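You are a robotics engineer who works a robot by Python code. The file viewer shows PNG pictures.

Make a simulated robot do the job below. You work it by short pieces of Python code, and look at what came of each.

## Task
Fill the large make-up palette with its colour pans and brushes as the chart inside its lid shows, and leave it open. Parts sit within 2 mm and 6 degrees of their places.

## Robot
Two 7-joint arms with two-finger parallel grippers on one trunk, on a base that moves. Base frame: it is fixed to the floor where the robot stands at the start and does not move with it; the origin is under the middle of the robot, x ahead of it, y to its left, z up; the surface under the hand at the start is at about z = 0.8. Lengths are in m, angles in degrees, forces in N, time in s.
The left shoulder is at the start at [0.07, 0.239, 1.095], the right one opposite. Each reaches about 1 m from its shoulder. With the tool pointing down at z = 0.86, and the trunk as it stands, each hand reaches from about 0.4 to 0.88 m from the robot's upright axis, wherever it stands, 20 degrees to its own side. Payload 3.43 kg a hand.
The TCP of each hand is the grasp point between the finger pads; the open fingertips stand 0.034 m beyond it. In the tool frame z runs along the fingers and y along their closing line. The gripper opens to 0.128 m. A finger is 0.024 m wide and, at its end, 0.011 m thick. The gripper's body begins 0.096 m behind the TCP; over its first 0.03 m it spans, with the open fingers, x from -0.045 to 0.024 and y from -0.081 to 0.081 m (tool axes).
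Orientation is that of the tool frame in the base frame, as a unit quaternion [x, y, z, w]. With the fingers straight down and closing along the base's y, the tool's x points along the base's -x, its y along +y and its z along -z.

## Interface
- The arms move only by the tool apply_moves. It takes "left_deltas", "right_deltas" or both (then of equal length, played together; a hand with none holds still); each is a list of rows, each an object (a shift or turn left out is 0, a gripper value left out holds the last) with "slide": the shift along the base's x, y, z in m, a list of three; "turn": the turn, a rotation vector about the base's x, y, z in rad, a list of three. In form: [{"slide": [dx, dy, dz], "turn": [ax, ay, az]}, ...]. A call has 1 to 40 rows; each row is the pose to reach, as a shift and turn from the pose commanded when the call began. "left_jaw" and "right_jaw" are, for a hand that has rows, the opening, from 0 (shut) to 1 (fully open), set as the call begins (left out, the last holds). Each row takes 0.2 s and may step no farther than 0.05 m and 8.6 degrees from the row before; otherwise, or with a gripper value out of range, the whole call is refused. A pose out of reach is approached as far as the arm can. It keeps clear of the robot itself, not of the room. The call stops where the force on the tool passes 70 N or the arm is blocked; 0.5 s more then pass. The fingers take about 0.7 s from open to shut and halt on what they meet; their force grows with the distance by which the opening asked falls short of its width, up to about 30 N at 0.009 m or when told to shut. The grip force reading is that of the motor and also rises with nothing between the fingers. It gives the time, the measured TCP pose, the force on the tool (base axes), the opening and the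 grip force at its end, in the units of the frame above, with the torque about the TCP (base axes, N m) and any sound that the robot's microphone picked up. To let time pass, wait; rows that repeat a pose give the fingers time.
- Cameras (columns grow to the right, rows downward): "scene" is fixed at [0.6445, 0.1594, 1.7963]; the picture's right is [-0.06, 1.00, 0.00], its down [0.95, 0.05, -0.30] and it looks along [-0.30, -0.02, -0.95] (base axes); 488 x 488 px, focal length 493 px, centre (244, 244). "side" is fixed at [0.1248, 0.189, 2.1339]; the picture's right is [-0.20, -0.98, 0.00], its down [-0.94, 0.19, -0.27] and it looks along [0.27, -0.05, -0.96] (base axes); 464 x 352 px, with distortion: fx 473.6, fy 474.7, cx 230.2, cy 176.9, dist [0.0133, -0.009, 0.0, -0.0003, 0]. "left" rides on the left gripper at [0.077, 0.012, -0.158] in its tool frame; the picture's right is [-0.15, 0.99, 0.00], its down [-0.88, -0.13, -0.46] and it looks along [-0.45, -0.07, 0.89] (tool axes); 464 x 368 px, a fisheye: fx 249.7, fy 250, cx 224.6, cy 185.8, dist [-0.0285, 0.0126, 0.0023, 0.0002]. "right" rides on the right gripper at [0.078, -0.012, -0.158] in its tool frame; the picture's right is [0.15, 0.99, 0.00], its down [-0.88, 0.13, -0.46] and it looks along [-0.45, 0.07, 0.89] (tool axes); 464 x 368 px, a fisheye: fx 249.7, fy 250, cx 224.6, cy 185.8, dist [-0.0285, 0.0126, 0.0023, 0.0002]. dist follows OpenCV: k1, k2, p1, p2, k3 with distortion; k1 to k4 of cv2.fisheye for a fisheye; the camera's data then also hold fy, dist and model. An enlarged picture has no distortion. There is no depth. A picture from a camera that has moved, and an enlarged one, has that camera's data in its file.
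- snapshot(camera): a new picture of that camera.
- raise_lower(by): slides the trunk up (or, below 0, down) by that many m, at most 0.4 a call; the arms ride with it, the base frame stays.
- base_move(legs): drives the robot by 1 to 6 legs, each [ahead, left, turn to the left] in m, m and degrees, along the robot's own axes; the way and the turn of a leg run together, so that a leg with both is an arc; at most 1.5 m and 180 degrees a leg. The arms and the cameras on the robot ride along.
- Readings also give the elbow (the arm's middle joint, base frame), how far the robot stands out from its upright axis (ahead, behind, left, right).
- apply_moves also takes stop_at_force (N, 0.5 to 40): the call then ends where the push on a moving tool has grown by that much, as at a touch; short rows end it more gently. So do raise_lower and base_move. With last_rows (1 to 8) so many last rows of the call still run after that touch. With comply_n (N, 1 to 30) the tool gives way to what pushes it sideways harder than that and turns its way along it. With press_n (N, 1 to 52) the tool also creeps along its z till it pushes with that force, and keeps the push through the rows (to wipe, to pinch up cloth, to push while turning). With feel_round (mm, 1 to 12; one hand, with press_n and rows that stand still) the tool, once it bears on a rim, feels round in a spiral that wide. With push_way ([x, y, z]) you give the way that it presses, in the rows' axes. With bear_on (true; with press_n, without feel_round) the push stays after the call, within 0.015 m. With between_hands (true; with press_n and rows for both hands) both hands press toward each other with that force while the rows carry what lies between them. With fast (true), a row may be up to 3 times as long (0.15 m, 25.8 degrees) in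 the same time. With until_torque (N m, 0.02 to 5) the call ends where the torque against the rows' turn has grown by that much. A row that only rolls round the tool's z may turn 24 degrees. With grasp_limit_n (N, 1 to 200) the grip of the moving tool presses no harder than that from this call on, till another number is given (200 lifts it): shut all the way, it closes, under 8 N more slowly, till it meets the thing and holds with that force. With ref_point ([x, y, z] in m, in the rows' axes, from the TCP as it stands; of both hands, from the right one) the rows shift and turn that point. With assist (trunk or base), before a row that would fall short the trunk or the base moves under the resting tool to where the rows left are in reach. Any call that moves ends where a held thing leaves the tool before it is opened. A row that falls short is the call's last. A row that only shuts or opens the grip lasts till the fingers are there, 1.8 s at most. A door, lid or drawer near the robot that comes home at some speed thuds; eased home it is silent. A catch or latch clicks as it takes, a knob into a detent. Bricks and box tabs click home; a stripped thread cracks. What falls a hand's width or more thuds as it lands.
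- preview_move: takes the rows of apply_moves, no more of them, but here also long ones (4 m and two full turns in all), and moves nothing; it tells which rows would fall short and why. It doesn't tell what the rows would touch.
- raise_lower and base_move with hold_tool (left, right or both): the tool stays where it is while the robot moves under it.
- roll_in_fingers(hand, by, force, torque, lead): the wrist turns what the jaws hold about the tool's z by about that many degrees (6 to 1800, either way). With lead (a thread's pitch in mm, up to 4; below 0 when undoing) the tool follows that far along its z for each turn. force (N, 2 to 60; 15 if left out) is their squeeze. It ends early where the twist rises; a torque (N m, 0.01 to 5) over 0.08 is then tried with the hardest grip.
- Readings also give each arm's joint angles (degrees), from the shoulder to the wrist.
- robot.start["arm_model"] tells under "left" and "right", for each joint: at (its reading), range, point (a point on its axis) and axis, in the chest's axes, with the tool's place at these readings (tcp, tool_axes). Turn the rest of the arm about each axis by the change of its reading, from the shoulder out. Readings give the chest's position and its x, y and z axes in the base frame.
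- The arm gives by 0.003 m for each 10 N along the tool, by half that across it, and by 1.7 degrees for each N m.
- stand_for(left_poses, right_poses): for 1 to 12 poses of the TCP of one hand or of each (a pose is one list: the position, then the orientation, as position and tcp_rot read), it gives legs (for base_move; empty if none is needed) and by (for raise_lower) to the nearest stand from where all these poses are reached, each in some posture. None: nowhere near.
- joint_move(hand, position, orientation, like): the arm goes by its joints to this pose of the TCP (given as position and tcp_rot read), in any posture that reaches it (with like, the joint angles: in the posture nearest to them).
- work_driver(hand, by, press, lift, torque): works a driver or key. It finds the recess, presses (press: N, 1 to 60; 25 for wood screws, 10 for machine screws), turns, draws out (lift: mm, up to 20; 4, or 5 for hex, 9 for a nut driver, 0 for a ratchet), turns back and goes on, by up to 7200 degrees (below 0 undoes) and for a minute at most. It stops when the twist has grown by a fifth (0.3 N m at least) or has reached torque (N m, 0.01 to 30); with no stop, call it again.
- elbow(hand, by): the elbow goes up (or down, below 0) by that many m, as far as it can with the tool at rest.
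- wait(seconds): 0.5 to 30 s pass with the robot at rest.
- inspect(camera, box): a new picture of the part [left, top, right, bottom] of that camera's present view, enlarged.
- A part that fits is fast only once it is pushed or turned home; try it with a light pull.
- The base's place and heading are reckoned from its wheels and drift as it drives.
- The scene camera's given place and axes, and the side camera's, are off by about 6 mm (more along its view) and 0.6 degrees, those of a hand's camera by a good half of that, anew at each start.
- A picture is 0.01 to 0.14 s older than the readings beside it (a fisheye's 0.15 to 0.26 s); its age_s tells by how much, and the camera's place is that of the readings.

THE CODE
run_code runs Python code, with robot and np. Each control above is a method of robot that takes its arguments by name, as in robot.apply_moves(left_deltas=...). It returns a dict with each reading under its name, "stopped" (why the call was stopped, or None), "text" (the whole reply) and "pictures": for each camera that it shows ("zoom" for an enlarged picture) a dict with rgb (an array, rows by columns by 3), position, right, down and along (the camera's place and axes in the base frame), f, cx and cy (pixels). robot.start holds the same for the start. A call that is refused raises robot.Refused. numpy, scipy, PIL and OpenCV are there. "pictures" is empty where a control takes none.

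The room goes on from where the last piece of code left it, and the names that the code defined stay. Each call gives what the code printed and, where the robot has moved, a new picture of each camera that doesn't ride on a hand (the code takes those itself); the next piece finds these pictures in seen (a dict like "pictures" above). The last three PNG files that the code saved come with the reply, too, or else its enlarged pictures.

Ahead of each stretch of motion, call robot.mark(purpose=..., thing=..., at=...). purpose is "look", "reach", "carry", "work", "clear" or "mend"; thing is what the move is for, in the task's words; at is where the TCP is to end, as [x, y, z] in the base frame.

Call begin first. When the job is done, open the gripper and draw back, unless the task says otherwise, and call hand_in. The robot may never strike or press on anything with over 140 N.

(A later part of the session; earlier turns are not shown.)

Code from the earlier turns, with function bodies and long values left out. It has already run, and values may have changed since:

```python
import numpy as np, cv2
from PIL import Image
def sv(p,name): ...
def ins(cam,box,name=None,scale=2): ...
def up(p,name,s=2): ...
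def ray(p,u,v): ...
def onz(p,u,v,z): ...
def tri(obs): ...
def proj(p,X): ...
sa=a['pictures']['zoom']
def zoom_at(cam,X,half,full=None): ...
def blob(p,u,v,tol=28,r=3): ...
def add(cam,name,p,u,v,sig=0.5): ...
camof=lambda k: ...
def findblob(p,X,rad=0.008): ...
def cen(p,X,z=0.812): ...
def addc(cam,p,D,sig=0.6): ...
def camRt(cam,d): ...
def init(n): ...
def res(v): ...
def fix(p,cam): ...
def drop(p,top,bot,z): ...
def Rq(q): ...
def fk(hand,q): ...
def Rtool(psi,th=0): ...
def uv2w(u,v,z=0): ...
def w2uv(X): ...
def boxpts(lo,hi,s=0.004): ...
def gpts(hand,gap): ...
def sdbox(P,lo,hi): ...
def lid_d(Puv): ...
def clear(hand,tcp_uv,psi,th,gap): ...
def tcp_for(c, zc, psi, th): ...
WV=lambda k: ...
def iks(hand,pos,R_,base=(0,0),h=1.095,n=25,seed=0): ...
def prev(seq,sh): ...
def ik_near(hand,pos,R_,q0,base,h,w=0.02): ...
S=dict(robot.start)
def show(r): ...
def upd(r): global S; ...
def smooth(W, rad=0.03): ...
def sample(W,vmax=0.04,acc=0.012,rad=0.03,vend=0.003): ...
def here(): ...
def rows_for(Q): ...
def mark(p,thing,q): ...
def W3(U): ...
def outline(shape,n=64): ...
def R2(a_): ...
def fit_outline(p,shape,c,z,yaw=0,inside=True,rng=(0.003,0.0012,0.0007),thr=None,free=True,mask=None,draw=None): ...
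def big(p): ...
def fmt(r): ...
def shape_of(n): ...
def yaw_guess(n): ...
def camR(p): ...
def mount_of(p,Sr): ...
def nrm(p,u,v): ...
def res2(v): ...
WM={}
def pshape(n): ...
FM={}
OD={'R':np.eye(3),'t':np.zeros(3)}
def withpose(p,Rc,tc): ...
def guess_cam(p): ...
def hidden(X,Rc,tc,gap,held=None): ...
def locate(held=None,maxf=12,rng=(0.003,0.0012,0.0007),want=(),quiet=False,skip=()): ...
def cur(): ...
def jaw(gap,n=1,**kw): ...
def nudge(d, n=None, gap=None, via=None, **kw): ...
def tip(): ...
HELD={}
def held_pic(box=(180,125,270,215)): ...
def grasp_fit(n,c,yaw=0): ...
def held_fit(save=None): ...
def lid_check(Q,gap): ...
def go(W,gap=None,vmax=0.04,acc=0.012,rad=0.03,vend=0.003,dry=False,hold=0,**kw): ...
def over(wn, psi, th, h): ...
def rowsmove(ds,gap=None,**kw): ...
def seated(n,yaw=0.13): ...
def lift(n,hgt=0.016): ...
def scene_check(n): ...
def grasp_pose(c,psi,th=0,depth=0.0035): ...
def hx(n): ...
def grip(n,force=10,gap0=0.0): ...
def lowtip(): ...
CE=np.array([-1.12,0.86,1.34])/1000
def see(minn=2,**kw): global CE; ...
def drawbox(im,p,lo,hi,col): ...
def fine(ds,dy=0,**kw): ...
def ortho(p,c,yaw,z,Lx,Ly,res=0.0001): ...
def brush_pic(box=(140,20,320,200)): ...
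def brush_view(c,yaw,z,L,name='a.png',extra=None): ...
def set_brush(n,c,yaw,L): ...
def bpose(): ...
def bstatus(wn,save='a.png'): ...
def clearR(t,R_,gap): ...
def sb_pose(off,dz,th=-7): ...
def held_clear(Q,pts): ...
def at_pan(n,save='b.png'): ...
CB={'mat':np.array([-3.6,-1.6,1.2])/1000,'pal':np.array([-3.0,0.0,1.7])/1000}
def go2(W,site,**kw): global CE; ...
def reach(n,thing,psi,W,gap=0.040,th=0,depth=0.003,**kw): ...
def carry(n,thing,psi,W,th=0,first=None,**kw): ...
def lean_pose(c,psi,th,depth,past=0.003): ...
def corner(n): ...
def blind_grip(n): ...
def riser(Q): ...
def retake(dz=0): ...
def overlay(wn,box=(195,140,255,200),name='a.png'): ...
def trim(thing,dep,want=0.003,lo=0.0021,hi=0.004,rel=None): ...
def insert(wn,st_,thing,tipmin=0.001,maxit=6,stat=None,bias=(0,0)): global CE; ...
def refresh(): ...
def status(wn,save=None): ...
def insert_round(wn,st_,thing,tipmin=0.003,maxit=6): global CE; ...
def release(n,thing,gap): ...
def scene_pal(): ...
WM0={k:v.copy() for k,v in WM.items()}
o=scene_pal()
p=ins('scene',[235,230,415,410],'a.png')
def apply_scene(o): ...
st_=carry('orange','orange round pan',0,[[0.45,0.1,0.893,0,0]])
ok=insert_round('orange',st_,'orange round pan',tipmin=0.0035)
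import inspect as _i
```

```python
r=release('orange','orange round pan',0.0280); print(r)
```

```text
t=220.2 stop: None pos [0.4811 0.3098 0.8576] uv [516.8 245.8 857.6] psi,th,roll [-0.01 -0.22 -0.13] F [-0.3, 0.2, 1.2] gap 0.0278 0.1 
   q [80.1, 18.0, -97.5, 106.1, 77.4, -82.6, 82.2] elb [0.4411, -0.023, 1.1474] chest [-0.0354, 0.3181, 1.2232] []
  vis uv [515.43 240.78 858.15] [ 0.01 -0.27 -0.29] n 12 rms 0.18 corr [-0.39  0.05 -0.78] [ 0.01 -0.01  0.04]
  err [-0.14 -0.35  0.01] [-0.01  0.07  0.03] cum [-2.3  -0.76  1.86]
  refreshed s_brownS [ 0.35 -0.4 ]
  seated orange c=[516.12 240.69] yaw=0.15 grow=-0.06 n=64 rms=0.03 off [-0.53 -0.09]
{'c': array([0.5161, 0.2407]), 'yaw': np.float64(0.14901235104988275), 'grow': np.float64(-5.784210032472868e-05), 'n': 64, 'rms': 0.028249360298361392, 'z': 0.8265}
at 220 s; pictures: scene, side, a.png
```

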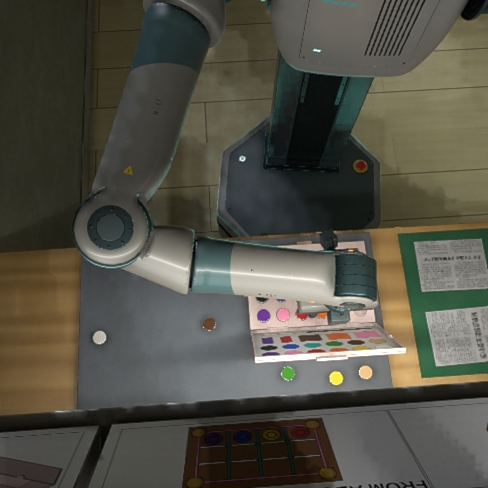

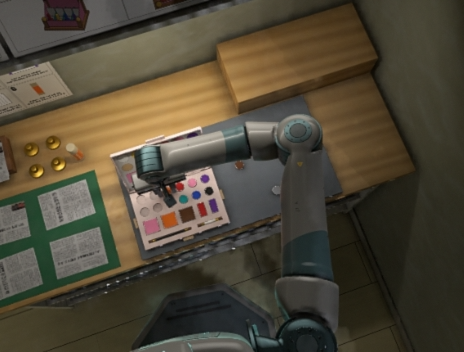

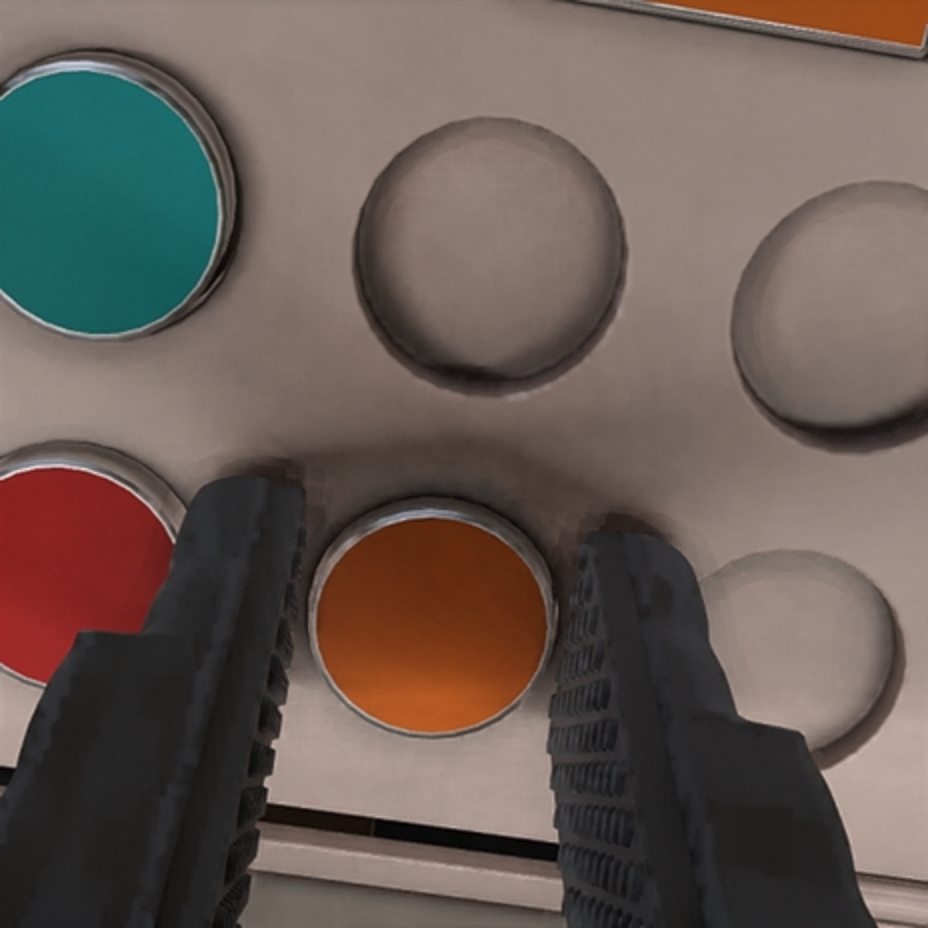

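```python
lift('orange round pan')
print({k:(np.round(v['c']*1000,1)) for k,v in FM.items() if k.startswith('p_')})
print(CB,CE)
```

```text
t=221.4 stop: None pos [0.4804 0.3108 0.8744] uv [516.2 246.8 874.4] psi,th,roll [-0.   -0.34 -0.14] F [-0.3, 0.0, 0.0] gap 0.0279 0.1 
   q [81.2, 18.0, -96.6, 106.9, 78.8, -83.7, 82.7] elb [0.446, -0.0235, 1.1537] chest [-0.0354, 0.3179, 1.2232] []
{'p_brown': array([524.7,  19.2]), 'p_green': array([628.1, 164.8]), 'p_grey': array([418.8, -57.6]), 'p_tan': array([635.7, 313.2]), 'p_white': array([ 536.9, -194.5]), 'p_yellow': array([642.6, 255.6])}
{'mat': array([-0.003 , -0.0015,  0.0022]), 'pal': array([-0.0023,  0.0002,  0.0027]), 'back': array([-0.0024, -0.0005,  0.0026])} [-0.0023 -0.0008  0.0019]
at 221 s; pictures: scene, side
```

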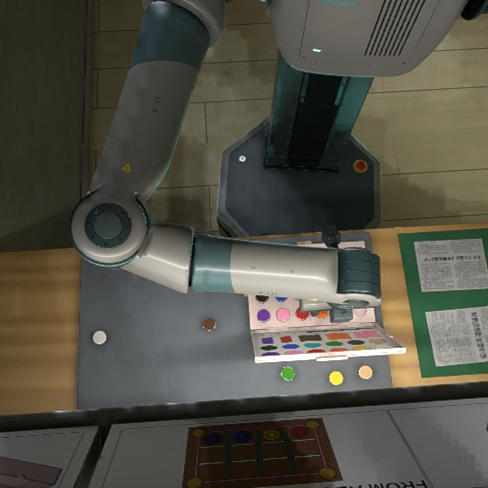

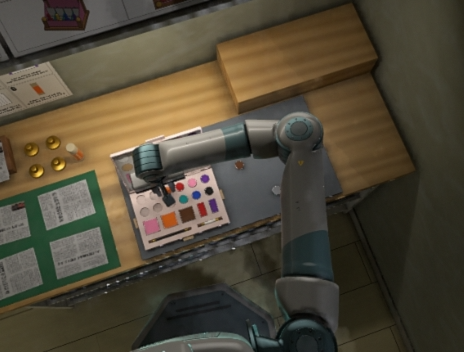

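```python
for n in('yellow','green','tan'):
    for th in(4,6,8,9,10,12,14,16):
        e=lean_pose(FM['p_'+n]['c'],0,th,0.0048); print(n,th,np.round(np.array(clearR(np.array(e[:3]),Rtool(0,th),0.04))*1000,1))
print(S['left_position'],S.get('left_elbow'))
ins('side',[0,60,240,260],'a.png')
```

```text
yellow 4 [24.4  1.5  3.2]
yellow 6 [28.2  6.5  3.2]
yellow 8 [32.1 12.1  3.2]
yellow 9 [34.2 15.   3.2]
yellow 10 [36.3 17.9  3.2]
yellow 12 [40.7 22.6  3.2]
yellow 14 [45.1 24.5  3.2]
yellow 16 [49.6 27.2  3.2]
green 4 [11.  -4.9  3.2]
green 6 [15.2 -4.8  3.2]
green 8 [19.5 -1.7  3.2]
green 9 [21.6  0.9  3.2]
green 10 [23.8  3.6  3.2]
green 12 [27.8  9.3  3.2]
green 14 [32.  15.1  3.2]
green 16 [36.3 20.5  3.2]
tan 4 [18.  -0.3  3.2]
tan 6 [22.2  0.7  3.2]
tan 8 [26.5  5.3  3.2]
tan 9 [28.6  8.1  3.2]
tan 10 [30.8 11.   3.2]
tan 12 [35.2 16.8  3.2]
tan 14 [39.7 22.3  3.2]
tan 16 [44.2 27.8  3.2]
[0.3965, 0.7346, 1.2694] [0.0831, 0.8784, 1.5015]
at 221 s; pictures: a.png
```

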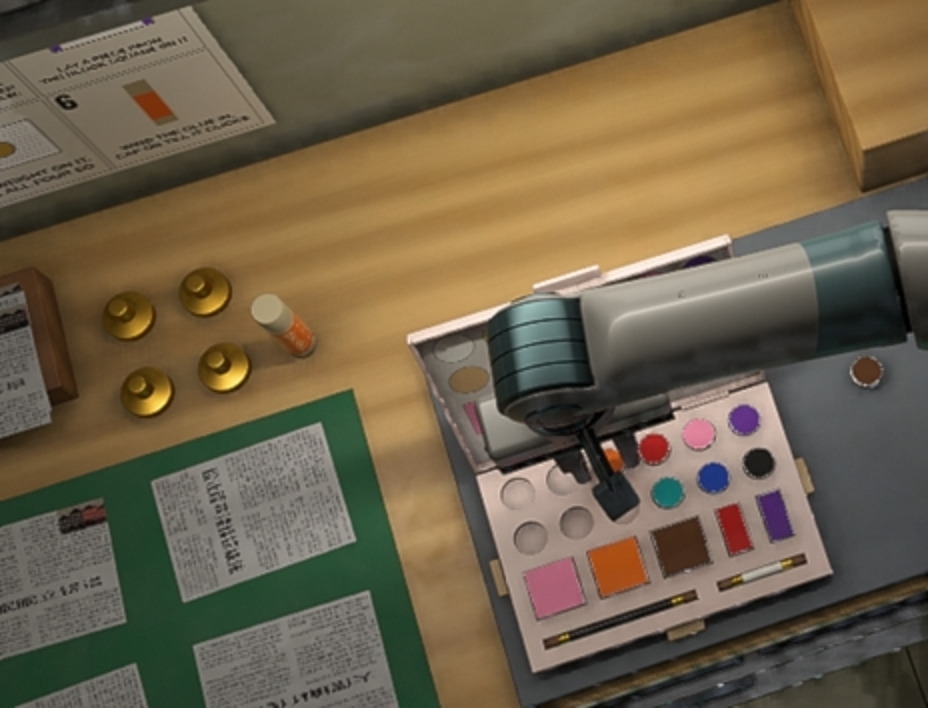

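```python
def back_path(n,th,depth=0.0048,ut=0.655):
    e=lean_pose(FM['p_'+n]['c'],0,th,depth); h=here()
    ax=-Rtool(0,th)[:,2]; top=np.array(e[:3])+ax*(0.893-e[2])/ax[2]
    W=[[h[0],h[1]-0.008,0.892,0,h[4]],[0.485,0.02,0.897,0,3],[0.58,0.005,0.897,0,max(th,15)],[ut,0.04,0.893,0,max(th,12)],[top[0],top[1],0.893,0,th],e]
    return W,e
W,e=back_path('yellow',10); print(np.round(W,4))
Q,t=go(W,gap=0.04,rad=0.028,vend=0.0008,dry=True); print(t,riser(Q))
for q in Q: print(np.round(q,3),np.round(np.array(clear('right',q[:3],q[3],q[4],0.04))*1000,1))
scene_check('yellow')
```

```text
[[ 0.5154  0.2328  0.892   0.     -0.2655]
 [ 0.485   0.02    0.897   0.      3.    ]
 [ 0.58    0.005   0.897   0.     15.    ]
 [ 0.655   0.04    0.893   0.     12.    ]
 [ 0.6473  0.2556  0.893   0.     10.    ]
 [ 0.6397  0.2556  0.8503  0.     10.    ]]
  rows 21 lid clearance [21.1 17.9]
every row is in reach 50
[ 0.515  0.238  0.88   0.007 -0.265] [21.8 41.9]
[ 0.514  0.224  0.89   0.001 -0.115] [27.1 46.8]
[0.51  0.195 0.893 0.    0.32 ] [31.9 50.7]
[0.505 0.157 0.894 0.    0.895] [37.5 54.9]
[0.499 0.12  0.895 0.    1.471] [43.1 59.2]
[0.494 0.082 0.896 0.    2.047] [48.6 63.4]
[0.489 0.045 0.896 0.    2.643] [59.1 73.8]
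[0.507 0.017 0.897 0.    5.8  ] [64.8 66.7]
[ 0.545  0.011  0.897  0.    10.529] [53.7 32.7]
[ 0.582  0.009  0.897  0.    14.084] [53.4 29. ]
[ 0.618  0.023  0.895  0.    13.499] [41.2 23.4]
[ 0.648  0.044  0.893  0.    12.201] [42.8 35.4]
[ 0.654  0.08   0.893  0.    11.625] [43. 39.]
[ 0.652  0.118  0.893  0.    11.273] [41.3 32.2]
[ 0.651  0.156  0.893  0.    10.922] [36.5 26.7]
[ 0.649  0.194  0.893  0.    10.57 ] [34.4 24.9]
[ 0.648  0.231  0.893  0.    10.226] [32.6 22.9]
[ 0.645  0.254  0.879  0.    10.019] [31.6 18.7]
[ 0.642  0.256  0.861  0.    10.   ] [34.4 18.5]
[ 0.64   0.256  0.851  0.    10.   ] [36.5 18.6]
[ 0.64   0.256  0.85   0.    10.   ] [36.7 18.6]
  scene yellow (array([-0.07, -0.25]), 63)
at 221 s; pictures: scene, side, 927_zoom.png
```

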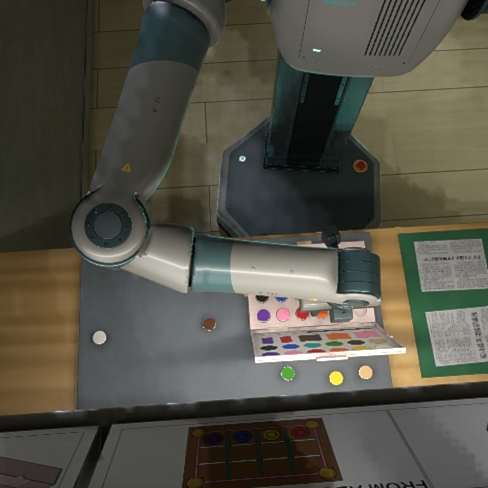

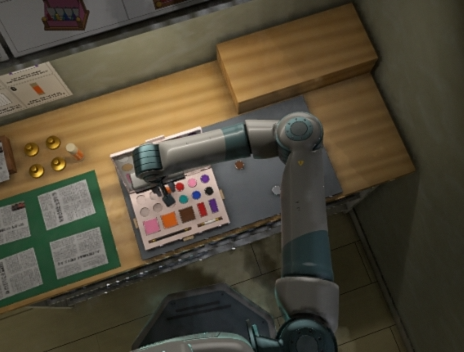

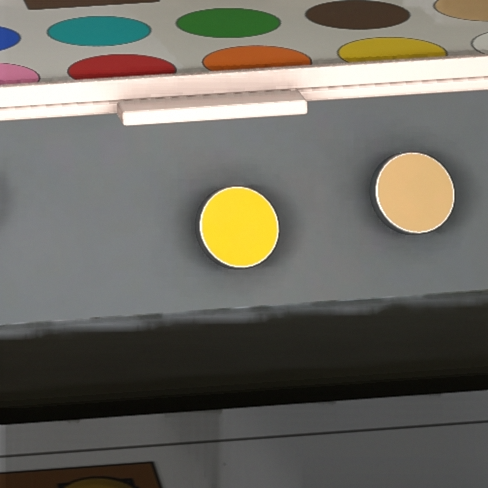

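```python
W,e=back_path('yellow',10,depth=0.0042); W[2][4]=13; W[2][1]=0.003
mark('reach','yellow round pan',e); r=go2(W,'back',gap=0.04,rad=0.028,vend=0.0008)
r,rel,dep=at_pan('yellow'); corner('yellow')
```

```text
rows 21 lid clearance [21. 18.]
t=225.9 stop: None pos [0.6014 0.3408 0.8512] uv [640.  261.1 851.2] psi,th,roll [ 0.04 10.22  0.2 ] F [0.9, 0.3, 0.6] gap 0.0399 0.1 
   q [80.9, 5.5, -96.4, 66.2, 92.7, -85.4, 53.4] elb [0.4555, 0.0686, 1.1464] chest [-0.0333, 0.3187, 1.2206] []
  vis uv [639.84 257.68 852.43] [-0.08 10.21  0.07] n 3 rms 0.03 corr [ 1.27 -0.26  1.14] [-0.   -0.   -0.07]
  err [0.13 2.12 1.56] [ 0.04  0.22 -0.09] cum [-2.27  1.62  4.16]
  pan c=[641.38 255.11] yaw=0.05 grow=-3.70 n=21 rms=0.13 rel tip [ 7.57 -2.61] depth 2.66
  low corner past centre [2.99 2.16] depth 2.66
at 226 s; pictures: scene, side, b.png
```

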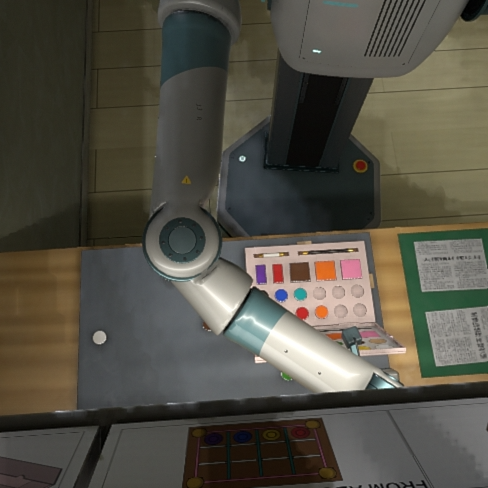

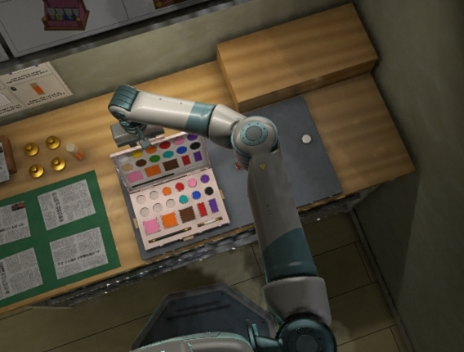

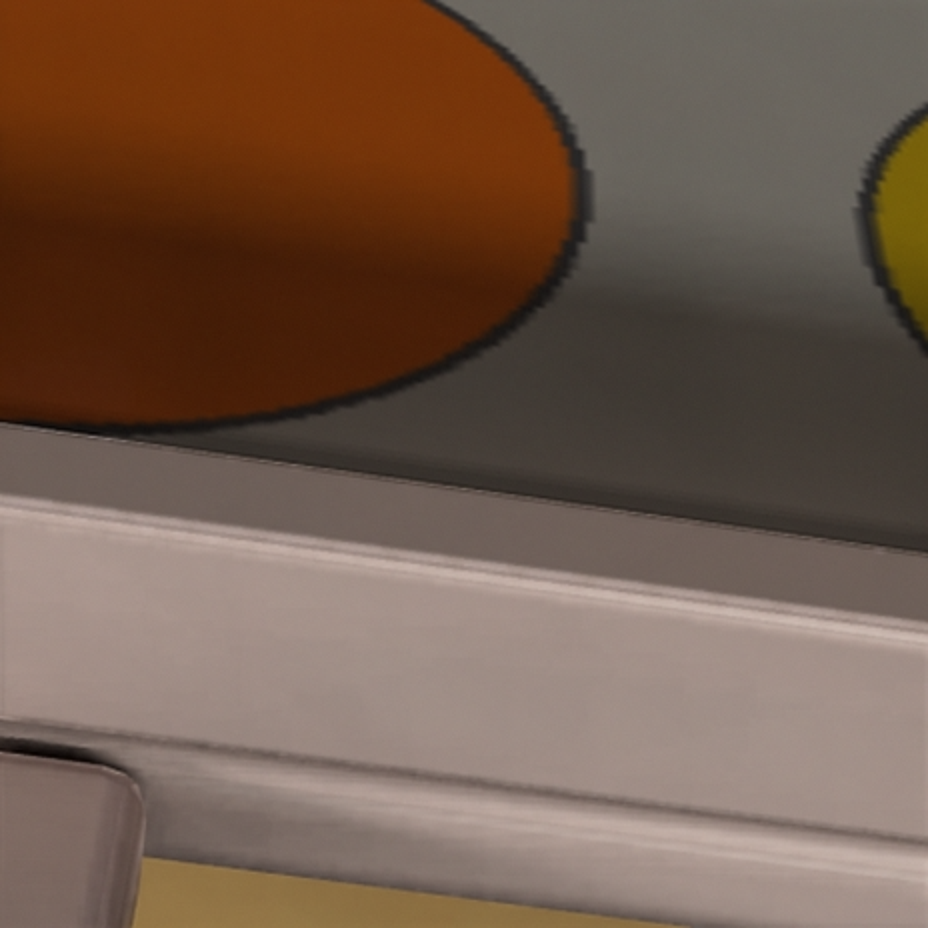

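```python
p=robot.snapshot(camera='right')['pictures']; k=list(p)[0]; up(p[k],'a.png')
ins('scene',[290,330,400,440],'b.png')
for i in range(2):
    L_=locate(); print(L_.keys(), L_['n'])
```

```text
  vis uv [639.84 257.68 852.44] [-0.08 10.21  0.07] n 3 rms 0.03 corr [ 1.27 -0.26  1.14] [-0.   -0.   -0.07]
dict_keys(['full', 'Rc', 'tc', 'Rt', 'tt', 'fits', 'tiles', 'corr', 'n']) 3
  vis uv [639.84 257.68 852.41] [-0.08 10.21  0.07] n 3 rms 0.03 corr [ 1.26 -0.26  1.12] [-0.   -0.   -0.08]
dict_keys(['full', 'Rc', 'tc', 'Rt', 'tt', 'fits', 'tiles', 'corr', 'n']) 3
at 226 s; pictures: a.png, b.png
```

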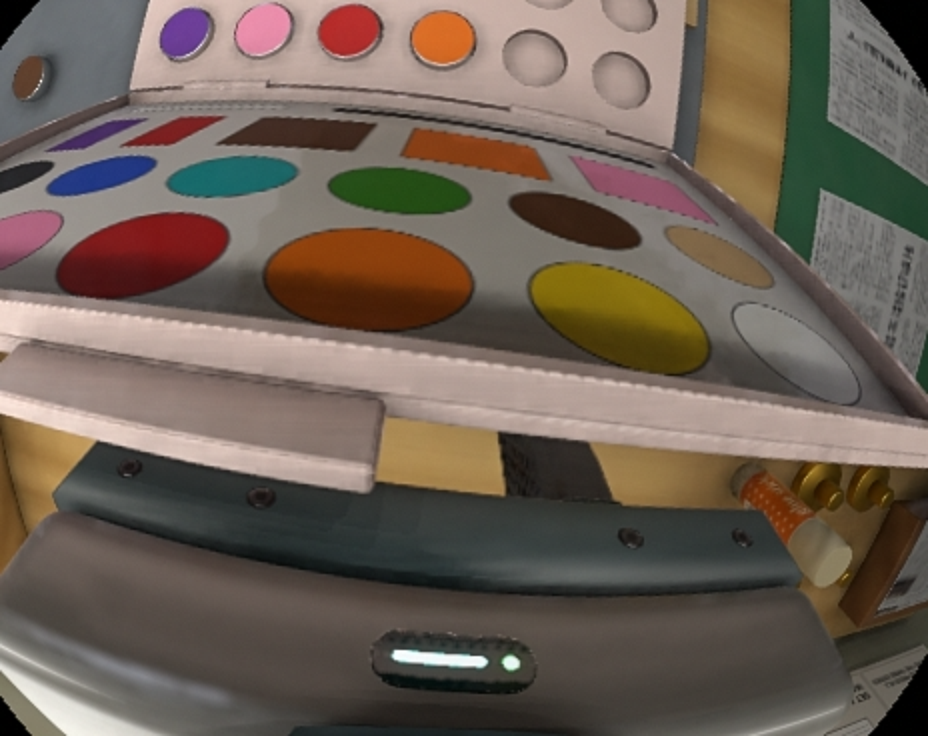

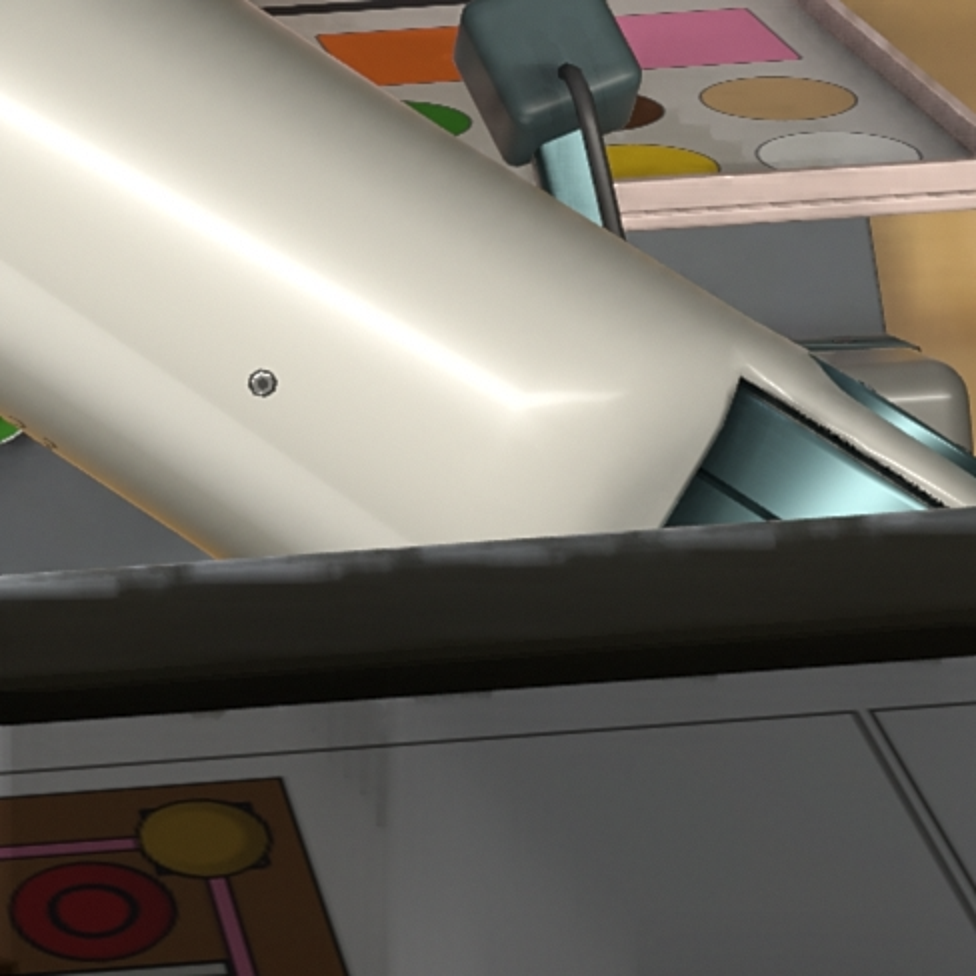

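```python
D_=np.array([0,-0.0016,-0.0014]); mark('reach','yellow round pan',here()[:3]+D_); fine([D_*0.7,D_])
see(); corner('yellow')
```

```text
move [ 0.  -1.6 -1.4]  F [0.2, -0.2, -0.3] gap 0.0399
  vis uv [639.56 255.27 849.38] [-0.04 10.26  0.15] n 2 rms 0.01 corr [-0.01  1.18  0.41] [0.   0.   0.03]
  err [-0.28 -0.81 -1.65] [0.07 0.06 0.02] cum [-2.55  0.81  2.51]
  low corner past centre [ 2.68 -0.2 ] depth 5.71
at 227 s; pictures: scene, side, 945_zoom.png
```

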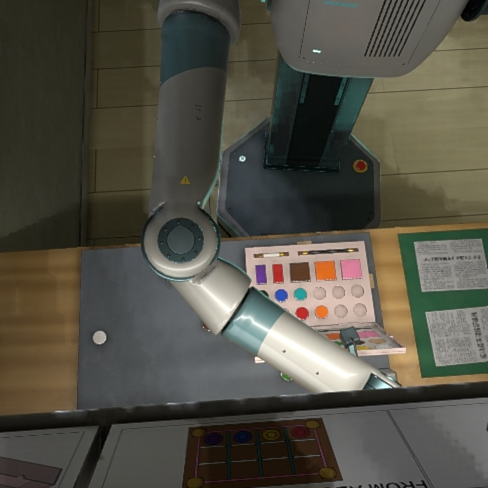

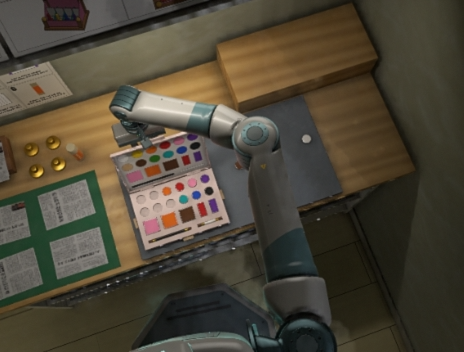

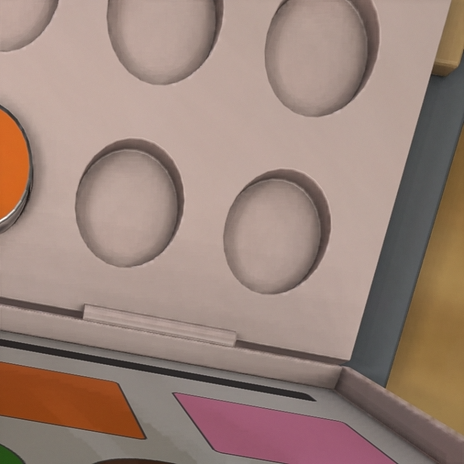

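```python
src=_i.getsource(locate).replace('def locate(','def locate_w(').replace('>200: continue','>240: continue').replace('px.min()<6','px.min()<2')
exec(src)
print(S['right_position'],w2uv(np.array(S['right_position'])),OD)
L_=locate_w(); print({k:(v['n'],round(v['grow']*1000,2),np.round((v['c']-FM[k]['c'])*1000,2)) for k,v in L_['fits'].items()})
L_=locate_w(skip=('w_yellow','w_white','w_brown','w_tan','w_green')); print({k:(v['n'],round(v['grow']*1000,2),np.round((v['c']-FM[k]['c'])*1000,2)) for k,v in L_['fits'].items()})
```

```text
[0.6033, 0.3394, 0.8488] [0.6417 0.2595 0.8488] {'R': array([[1., 0., 0.],
       [0., 1., 0.],
       [0., 0., 1.]]), 't': array([-0.0011, -0.0046,  0.0009])}
  vis uv [639.66 255.23 849.61] [-0.03 10.26  0.15] n 4 rms 0.05 corr [0.08 1.15 0.64] [ 0.   -0.    0.03]
{'w_yellow': (64, np.float64(-0.09), array([-0.03, -0.02])), 's_orange': (64, np.float64(0.07), array([0.09, 0.01])), 'w_white': (64, np.float64(-0.07), array([-0.03,  0.02])), 's_purple': (57, np.float64(0.09), array([-0.03, -0.01]))}
  vis uv [639.55 255.32 849.58] [ 0.02 10.26  0.15] n 2 rms 0.01 corr [-0.02  1.18  0.61] [0.01 0.   0.08]
{'s_orange': (64, np.float64(0.08), array([ 0.01, -0.  ])), 's_purple': (57, np.float64(0.08), array([-0.01, -0.  ]))}
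at 227 s; pictures: 950_zoom.png, 952_zoom.png, 953_zoom.png
```

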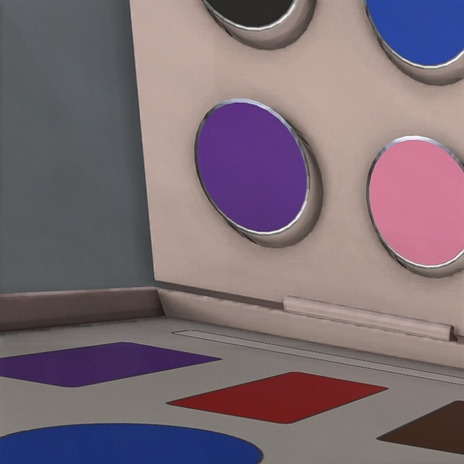

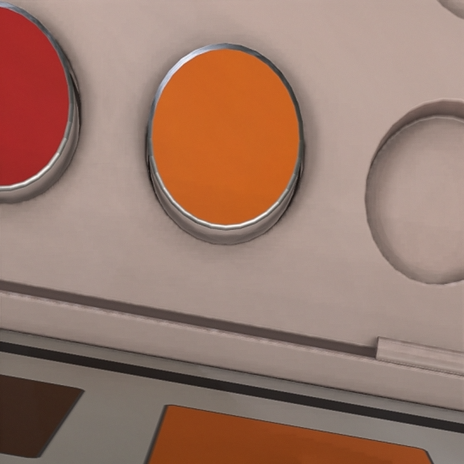

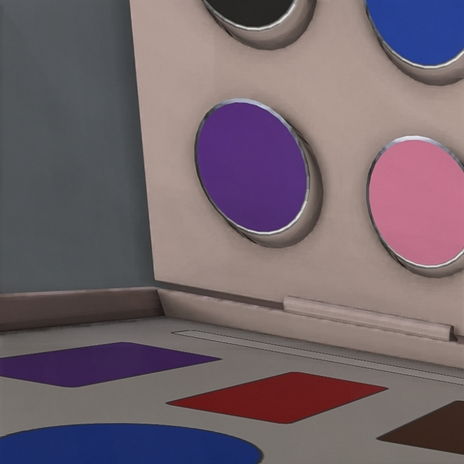

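```python
locate_n=locate; locate=locate_w
blind_grip('yellow'); print(S['right_finger_gap'],S['right_force'])
```

```text
t=228.1 stop: None pos [0.6035 0.3398 0.8479] uv [642.  259.9 847.9] psi,th,roll [ 0.06 10.32  0.44] F [-0.5, 0.9, -0.8] gap 0.025 7.7 
   q [80.6, 5.9, -96.2, 66.2, 92.6, -85.3, 53.0] elb [0.4546, 0.068, 1.1463] chest [-0.0332, 0.3185, 1.2206] []
  vis uv [640.02 254.23 848.6 ] [ 0.03 10.31  0.38] n 4 rms 0.06 corr [ 0.21 -0.45 -0.87] [-0.02 -0.    0.  ]
  err [ 0.45 -1.04 -0.78] [0.22 0.08 0.03] cum [-2.1  -0.23  1.74]
  low corner past centre [ 3.11 -1.11] depth 6.49
{'n': 'yellow', 'T': array([-0.0078,  0.    ,  0.0282]), 'dyaw': 0.0, 'th': np.float64(10.31080608896121)}
0.025 [-0.5, 0.9, -0.8]
at 228 s; pictures: scene, side, 956_zoom.png, 957_zoom.png, 958_zoom.png
```

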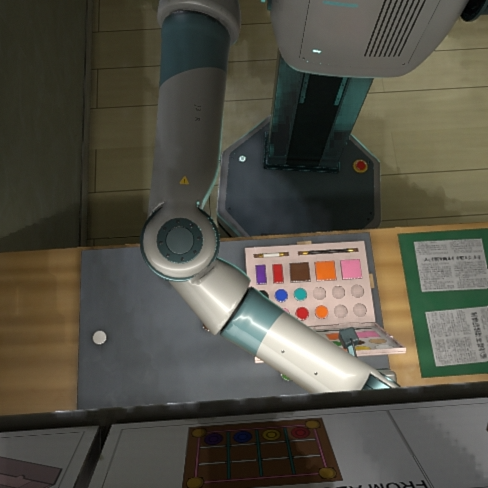

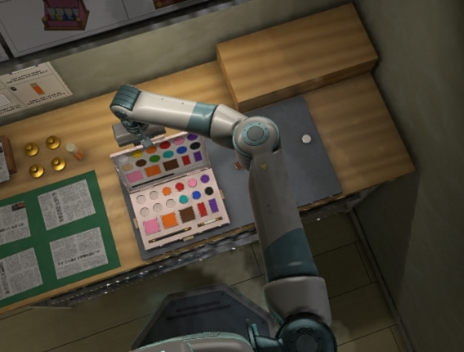

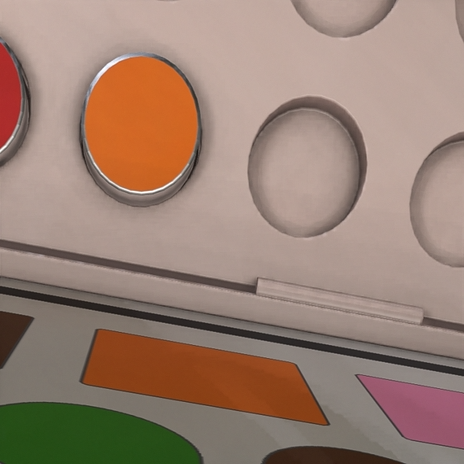

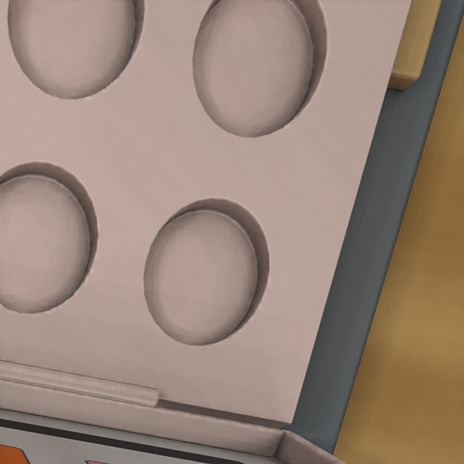

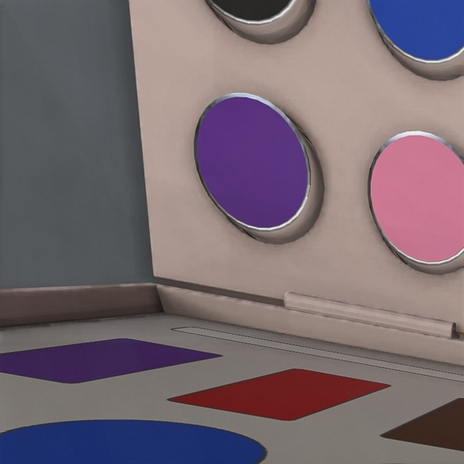

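```python
locate=locate_n
def carry_back(n,thing,ut=0.655,dry=False):
    h=here(); th=h[4]; e=over(n,0,th,0.0024); ax=-Rtool(0,th)[:,2]; top=h[:3]+ax*(0.893-h[2])/ax[2]
    W=[[top[0],top[1],0.893,0,th],[ut,0.04,0.893,0,max(th,12)],[0.58,0.003,0.897,0,max(th,13)],[0.485,0.02,0.897,0,th],[e[0]-0.003,e[1],e[2]+0.026,0,th],e]
    if dry: print(np.round(W,4)); Q,t=go(W,rad=0.026,vend=0.0006,dry=True); print(t,riser(Q)); return
    mark('carry',thing,e); go2(W,'pal',rad=0.026,vend=0.0006,hold=1)
carry_back('yellow','yellow round pan',dry=True)
```

```text
[[ 0.6481  0.2542  0.893   0.     10.3108]
 [ 0.655   0.04    0.893   0.     12.    ]
 [ 0.58    0.003   0.897   0.     13.    ]
 [ 0.485   0.02    0.897   0.     10.3108]
 [ 0.5111  0.2788  0.8882  0.     10.3108]
 [ 0.5141  0.2788  0.8622  0.     10.3108]]
  rows 22 lid clearance [22.3 17.2]
every row is in reach 49
at 228 s; pictures: scene, side
```

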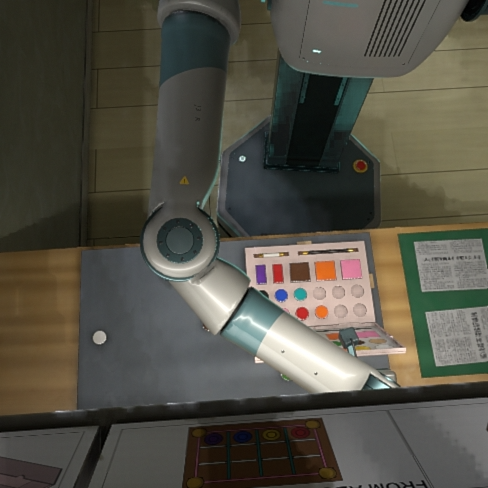

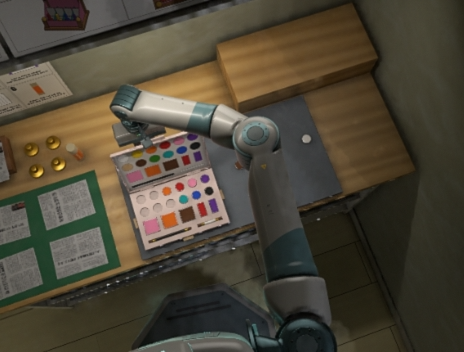

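```python
carry_back('yellow','yellow round pan')
see(held=hx('yellow'),skip=('w_yellow',)); print(retake()); st_=status('yellow','a.png'); print(lowtip())
```

```text
rows 23 lid clearance [22.  16.7]
t=232.8 stop: None pos [0.4749 0.3457 0.8593] uv [515.2 282.2 859.3] psi,th,roll [ 0.11 10.14 -0.38] F [-0.3, 1.4, 0.3] gap 0.0249 8.2 
   q [80.0, 11.6, -96.8, 94.9, 89.1, -84.7, 76.2] elb [0.452, 0.0211, 1.1462] chest [-0.034, 0.3191, 1.2245] []
  vis uv [514.11 278.51 860.89] [ 0.02 10.28 -0.38] n 12 rms 0.18 corr [ 0.14 -0.37  2.25] [-0.07 -0.01 -0.15]
  err [-0.   -0.27 -1.32] [-0.37 -0.08  0.09] cum [-2.3  -0.07  1.38]
(array([0.0003, 0.0007]), 0, np.float64(0.00108307946623587))
  vis uv [514.1  278.5  860.91] [ 0.03 10.27 -0.38] n 12 rms 0.15 corr [ 0.09 -0.32  1.71] [-0.07 -0.01 -0.14]
  err [-0.01 -0.01  0.02] [ 0.01 -0.    0.01] cum [-2.31 -0.08  1.41]
  held c=[516.41 278.08] yaw=0.01 grow=-0.05 n=61 rms=0.04 shift in hand [-0.  0.] bottom over tray 1.11
  >> to well [0.32 0.74] yaw 0.00 bottom 1.11
0.002615161837102531
at 233 s; pictures: scene, side, a.png
```

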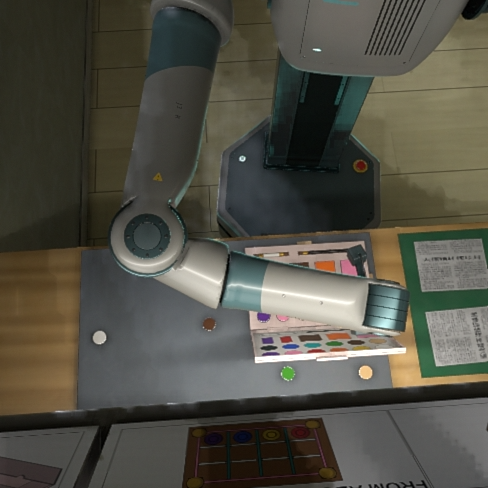

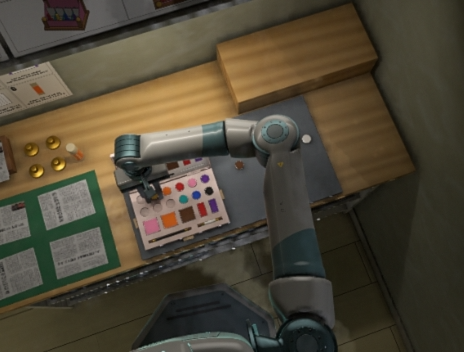

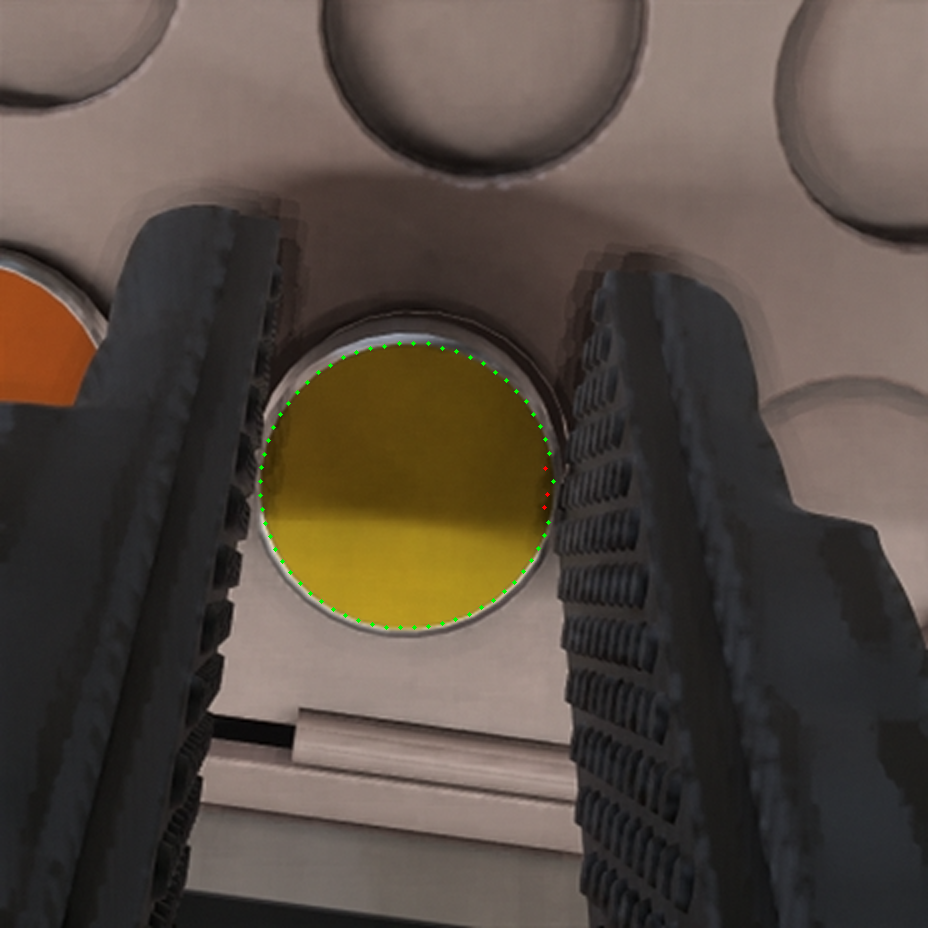

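```python
d,dy,b=st_
D=np.r_[d*0.9,0.0]; mark('carry','yellow round pan',here()[:3]+D); fine([D*0.6,D,D]); st_=status('yellow','a.png'); print(lowtip())
```

```text
move [0.28 0.66 0.  ]  F [1.2, -0.9, 0.4] gap 0.0249
  vis uv [514.   279.13 859.84] [ 0.06 10.26 -0.32] n 12 rms 0.15 corr [ 0.47 -1.49 -0.71] [-0.05 -0.04 -0.07]
  err [-0.38 -0.03 -1.07] [ 0.05 -0.01  0.02] cum [-2.69 -0.11  0.34]
  held c=[516.31 278.75] yaw=0.08 grow=-0.05 n=61 rms=0.04 shift in hand [-0.01  0.01] bottom over tray 0.04
  >> to well [0.41 0.07] yaw 0.00 bottom 0.04
0.0015478018347053757
at 234 s; pictures: scene, side, a.png
```

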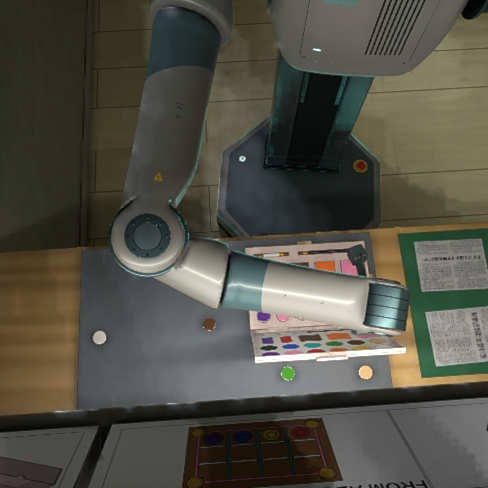

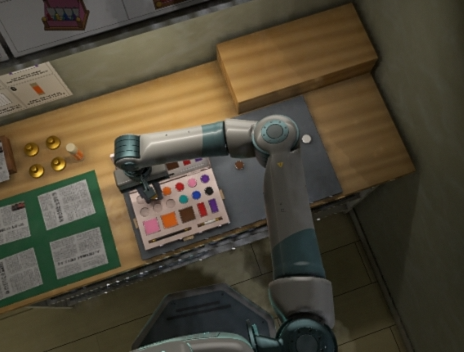

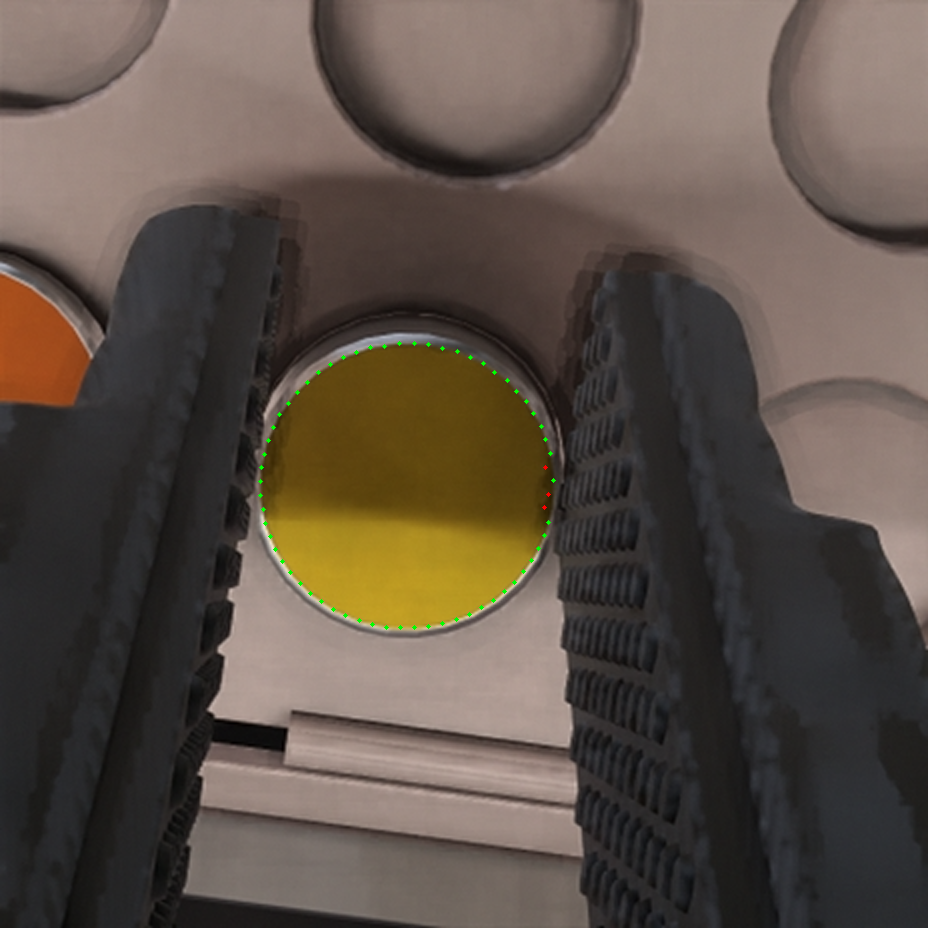

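```python
d,dy,b=st_
D=np.r_[d*0.8,-0.002]; mark('carry','yellow round pan',here()[:3]+D); r=fine([np.r_[d*0.8,-0.0007],D],stop_at_force=3); st_=status('yellow','a.png'); print(lowtip())
```

```text
move [ 0.33  0.05 -2.  ]  F [-1.0, -0.5, 1.4] gap 0.0249
  vis uv [514.16 279.88 860.23] [ 0.01 10.15 -0.34] n 12 rms 0.15 corr [-0.92  0.58  0.27] [-0.02 -0.   -0.13]
  err [-0.17  0.7   2.39] [ 0.   -0.11 -0.04] cum [-2.87  0.59  2.72]
  held c=[516.53 279.48] yaw=-0.01 grow=-0.05 n=60 rms=0.03 shift in hand [-0.01 -0.01] bottom over tray 0.43
  >> to well [ 0.2  -0.66] yaw 0.00 bottom 0.43
0.0019452908859733942
at 234 s; pictures: scene, side, a.png
```

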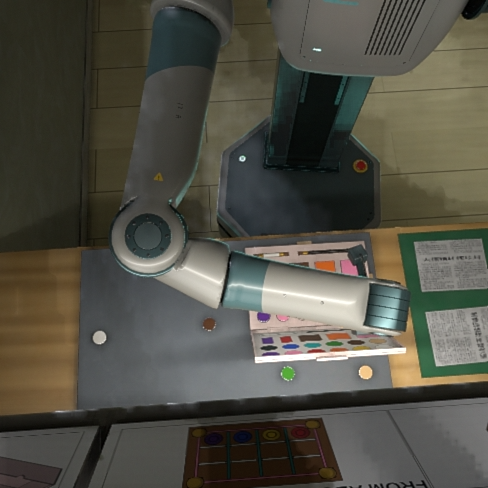

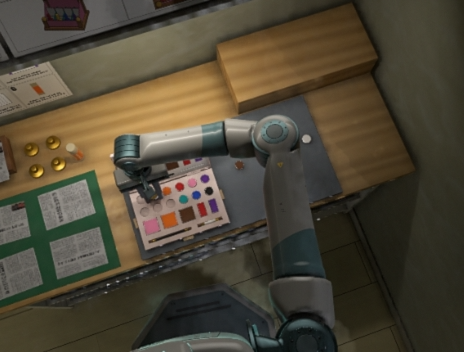

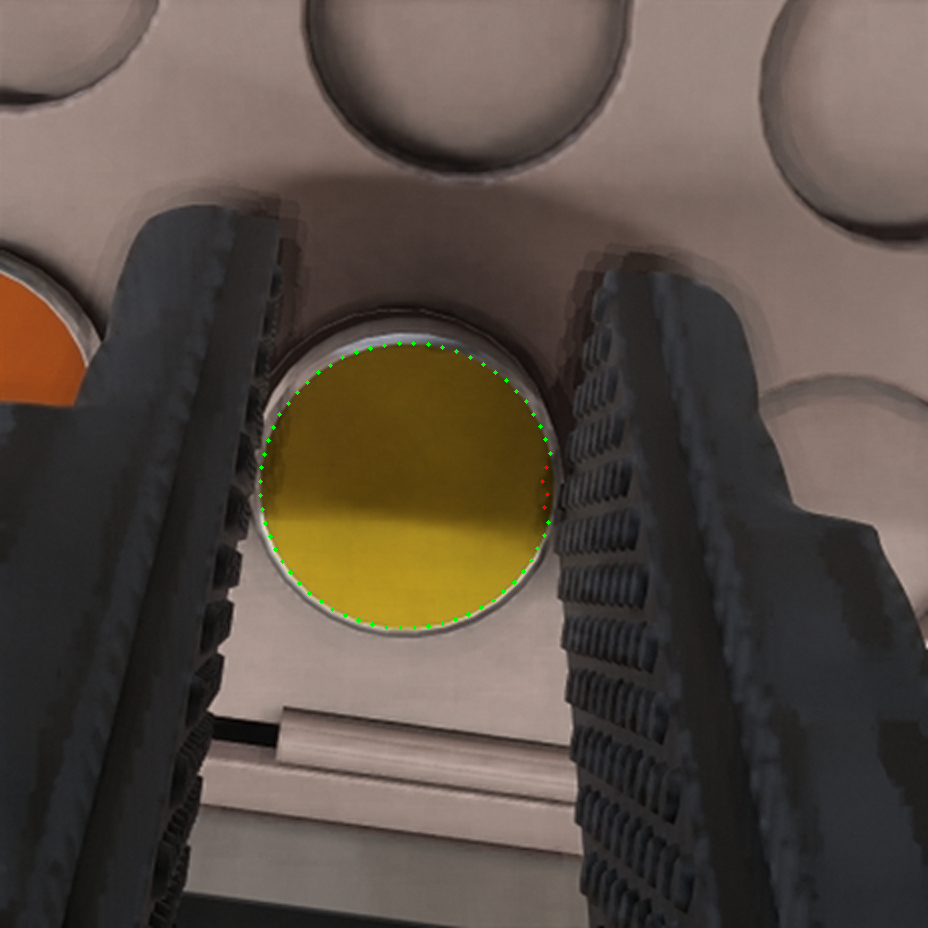

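```python
d,dy,b=st_
D=np.r_[d*0.95,-0.0019]; mark('carry','yellow round pan',here()[:3]+D); r=fine([np.r_[d*0.95,-0.0002],np.r_[d*0.95,-0.001],D],stop_at_force=3); st_=status('yellow','a.png'); print(lowtip())
```

```text
move [ 0.19 -0.63 -1.9 ]  F [-2.1, 0.4, 2.5] gap 0.0249
  vis uv [514.41 279.02 858.25] [ 0.06 10.26 -0.27] n 12 rms 0.15 corr [ 1.13 -0.25  0.21] [-0.05 -0.02  0.08]
  err [ 0.06 -0.23 -0.07] [0.05 0.12 0.04] cum [-2.8   0.36  2.65]
  held c=[516.36 278.66] yaw=0.04 grow=0.10 n=63 rms=0.10 shift in hand [-0.36 -0.  ] bottom over tray -1.55
  >> to well [0.36 0.16] yaw 0.00 bottom -1.55
-3.8893829480191044e-05
at 235 s; pictures: scene, side, a.png
```

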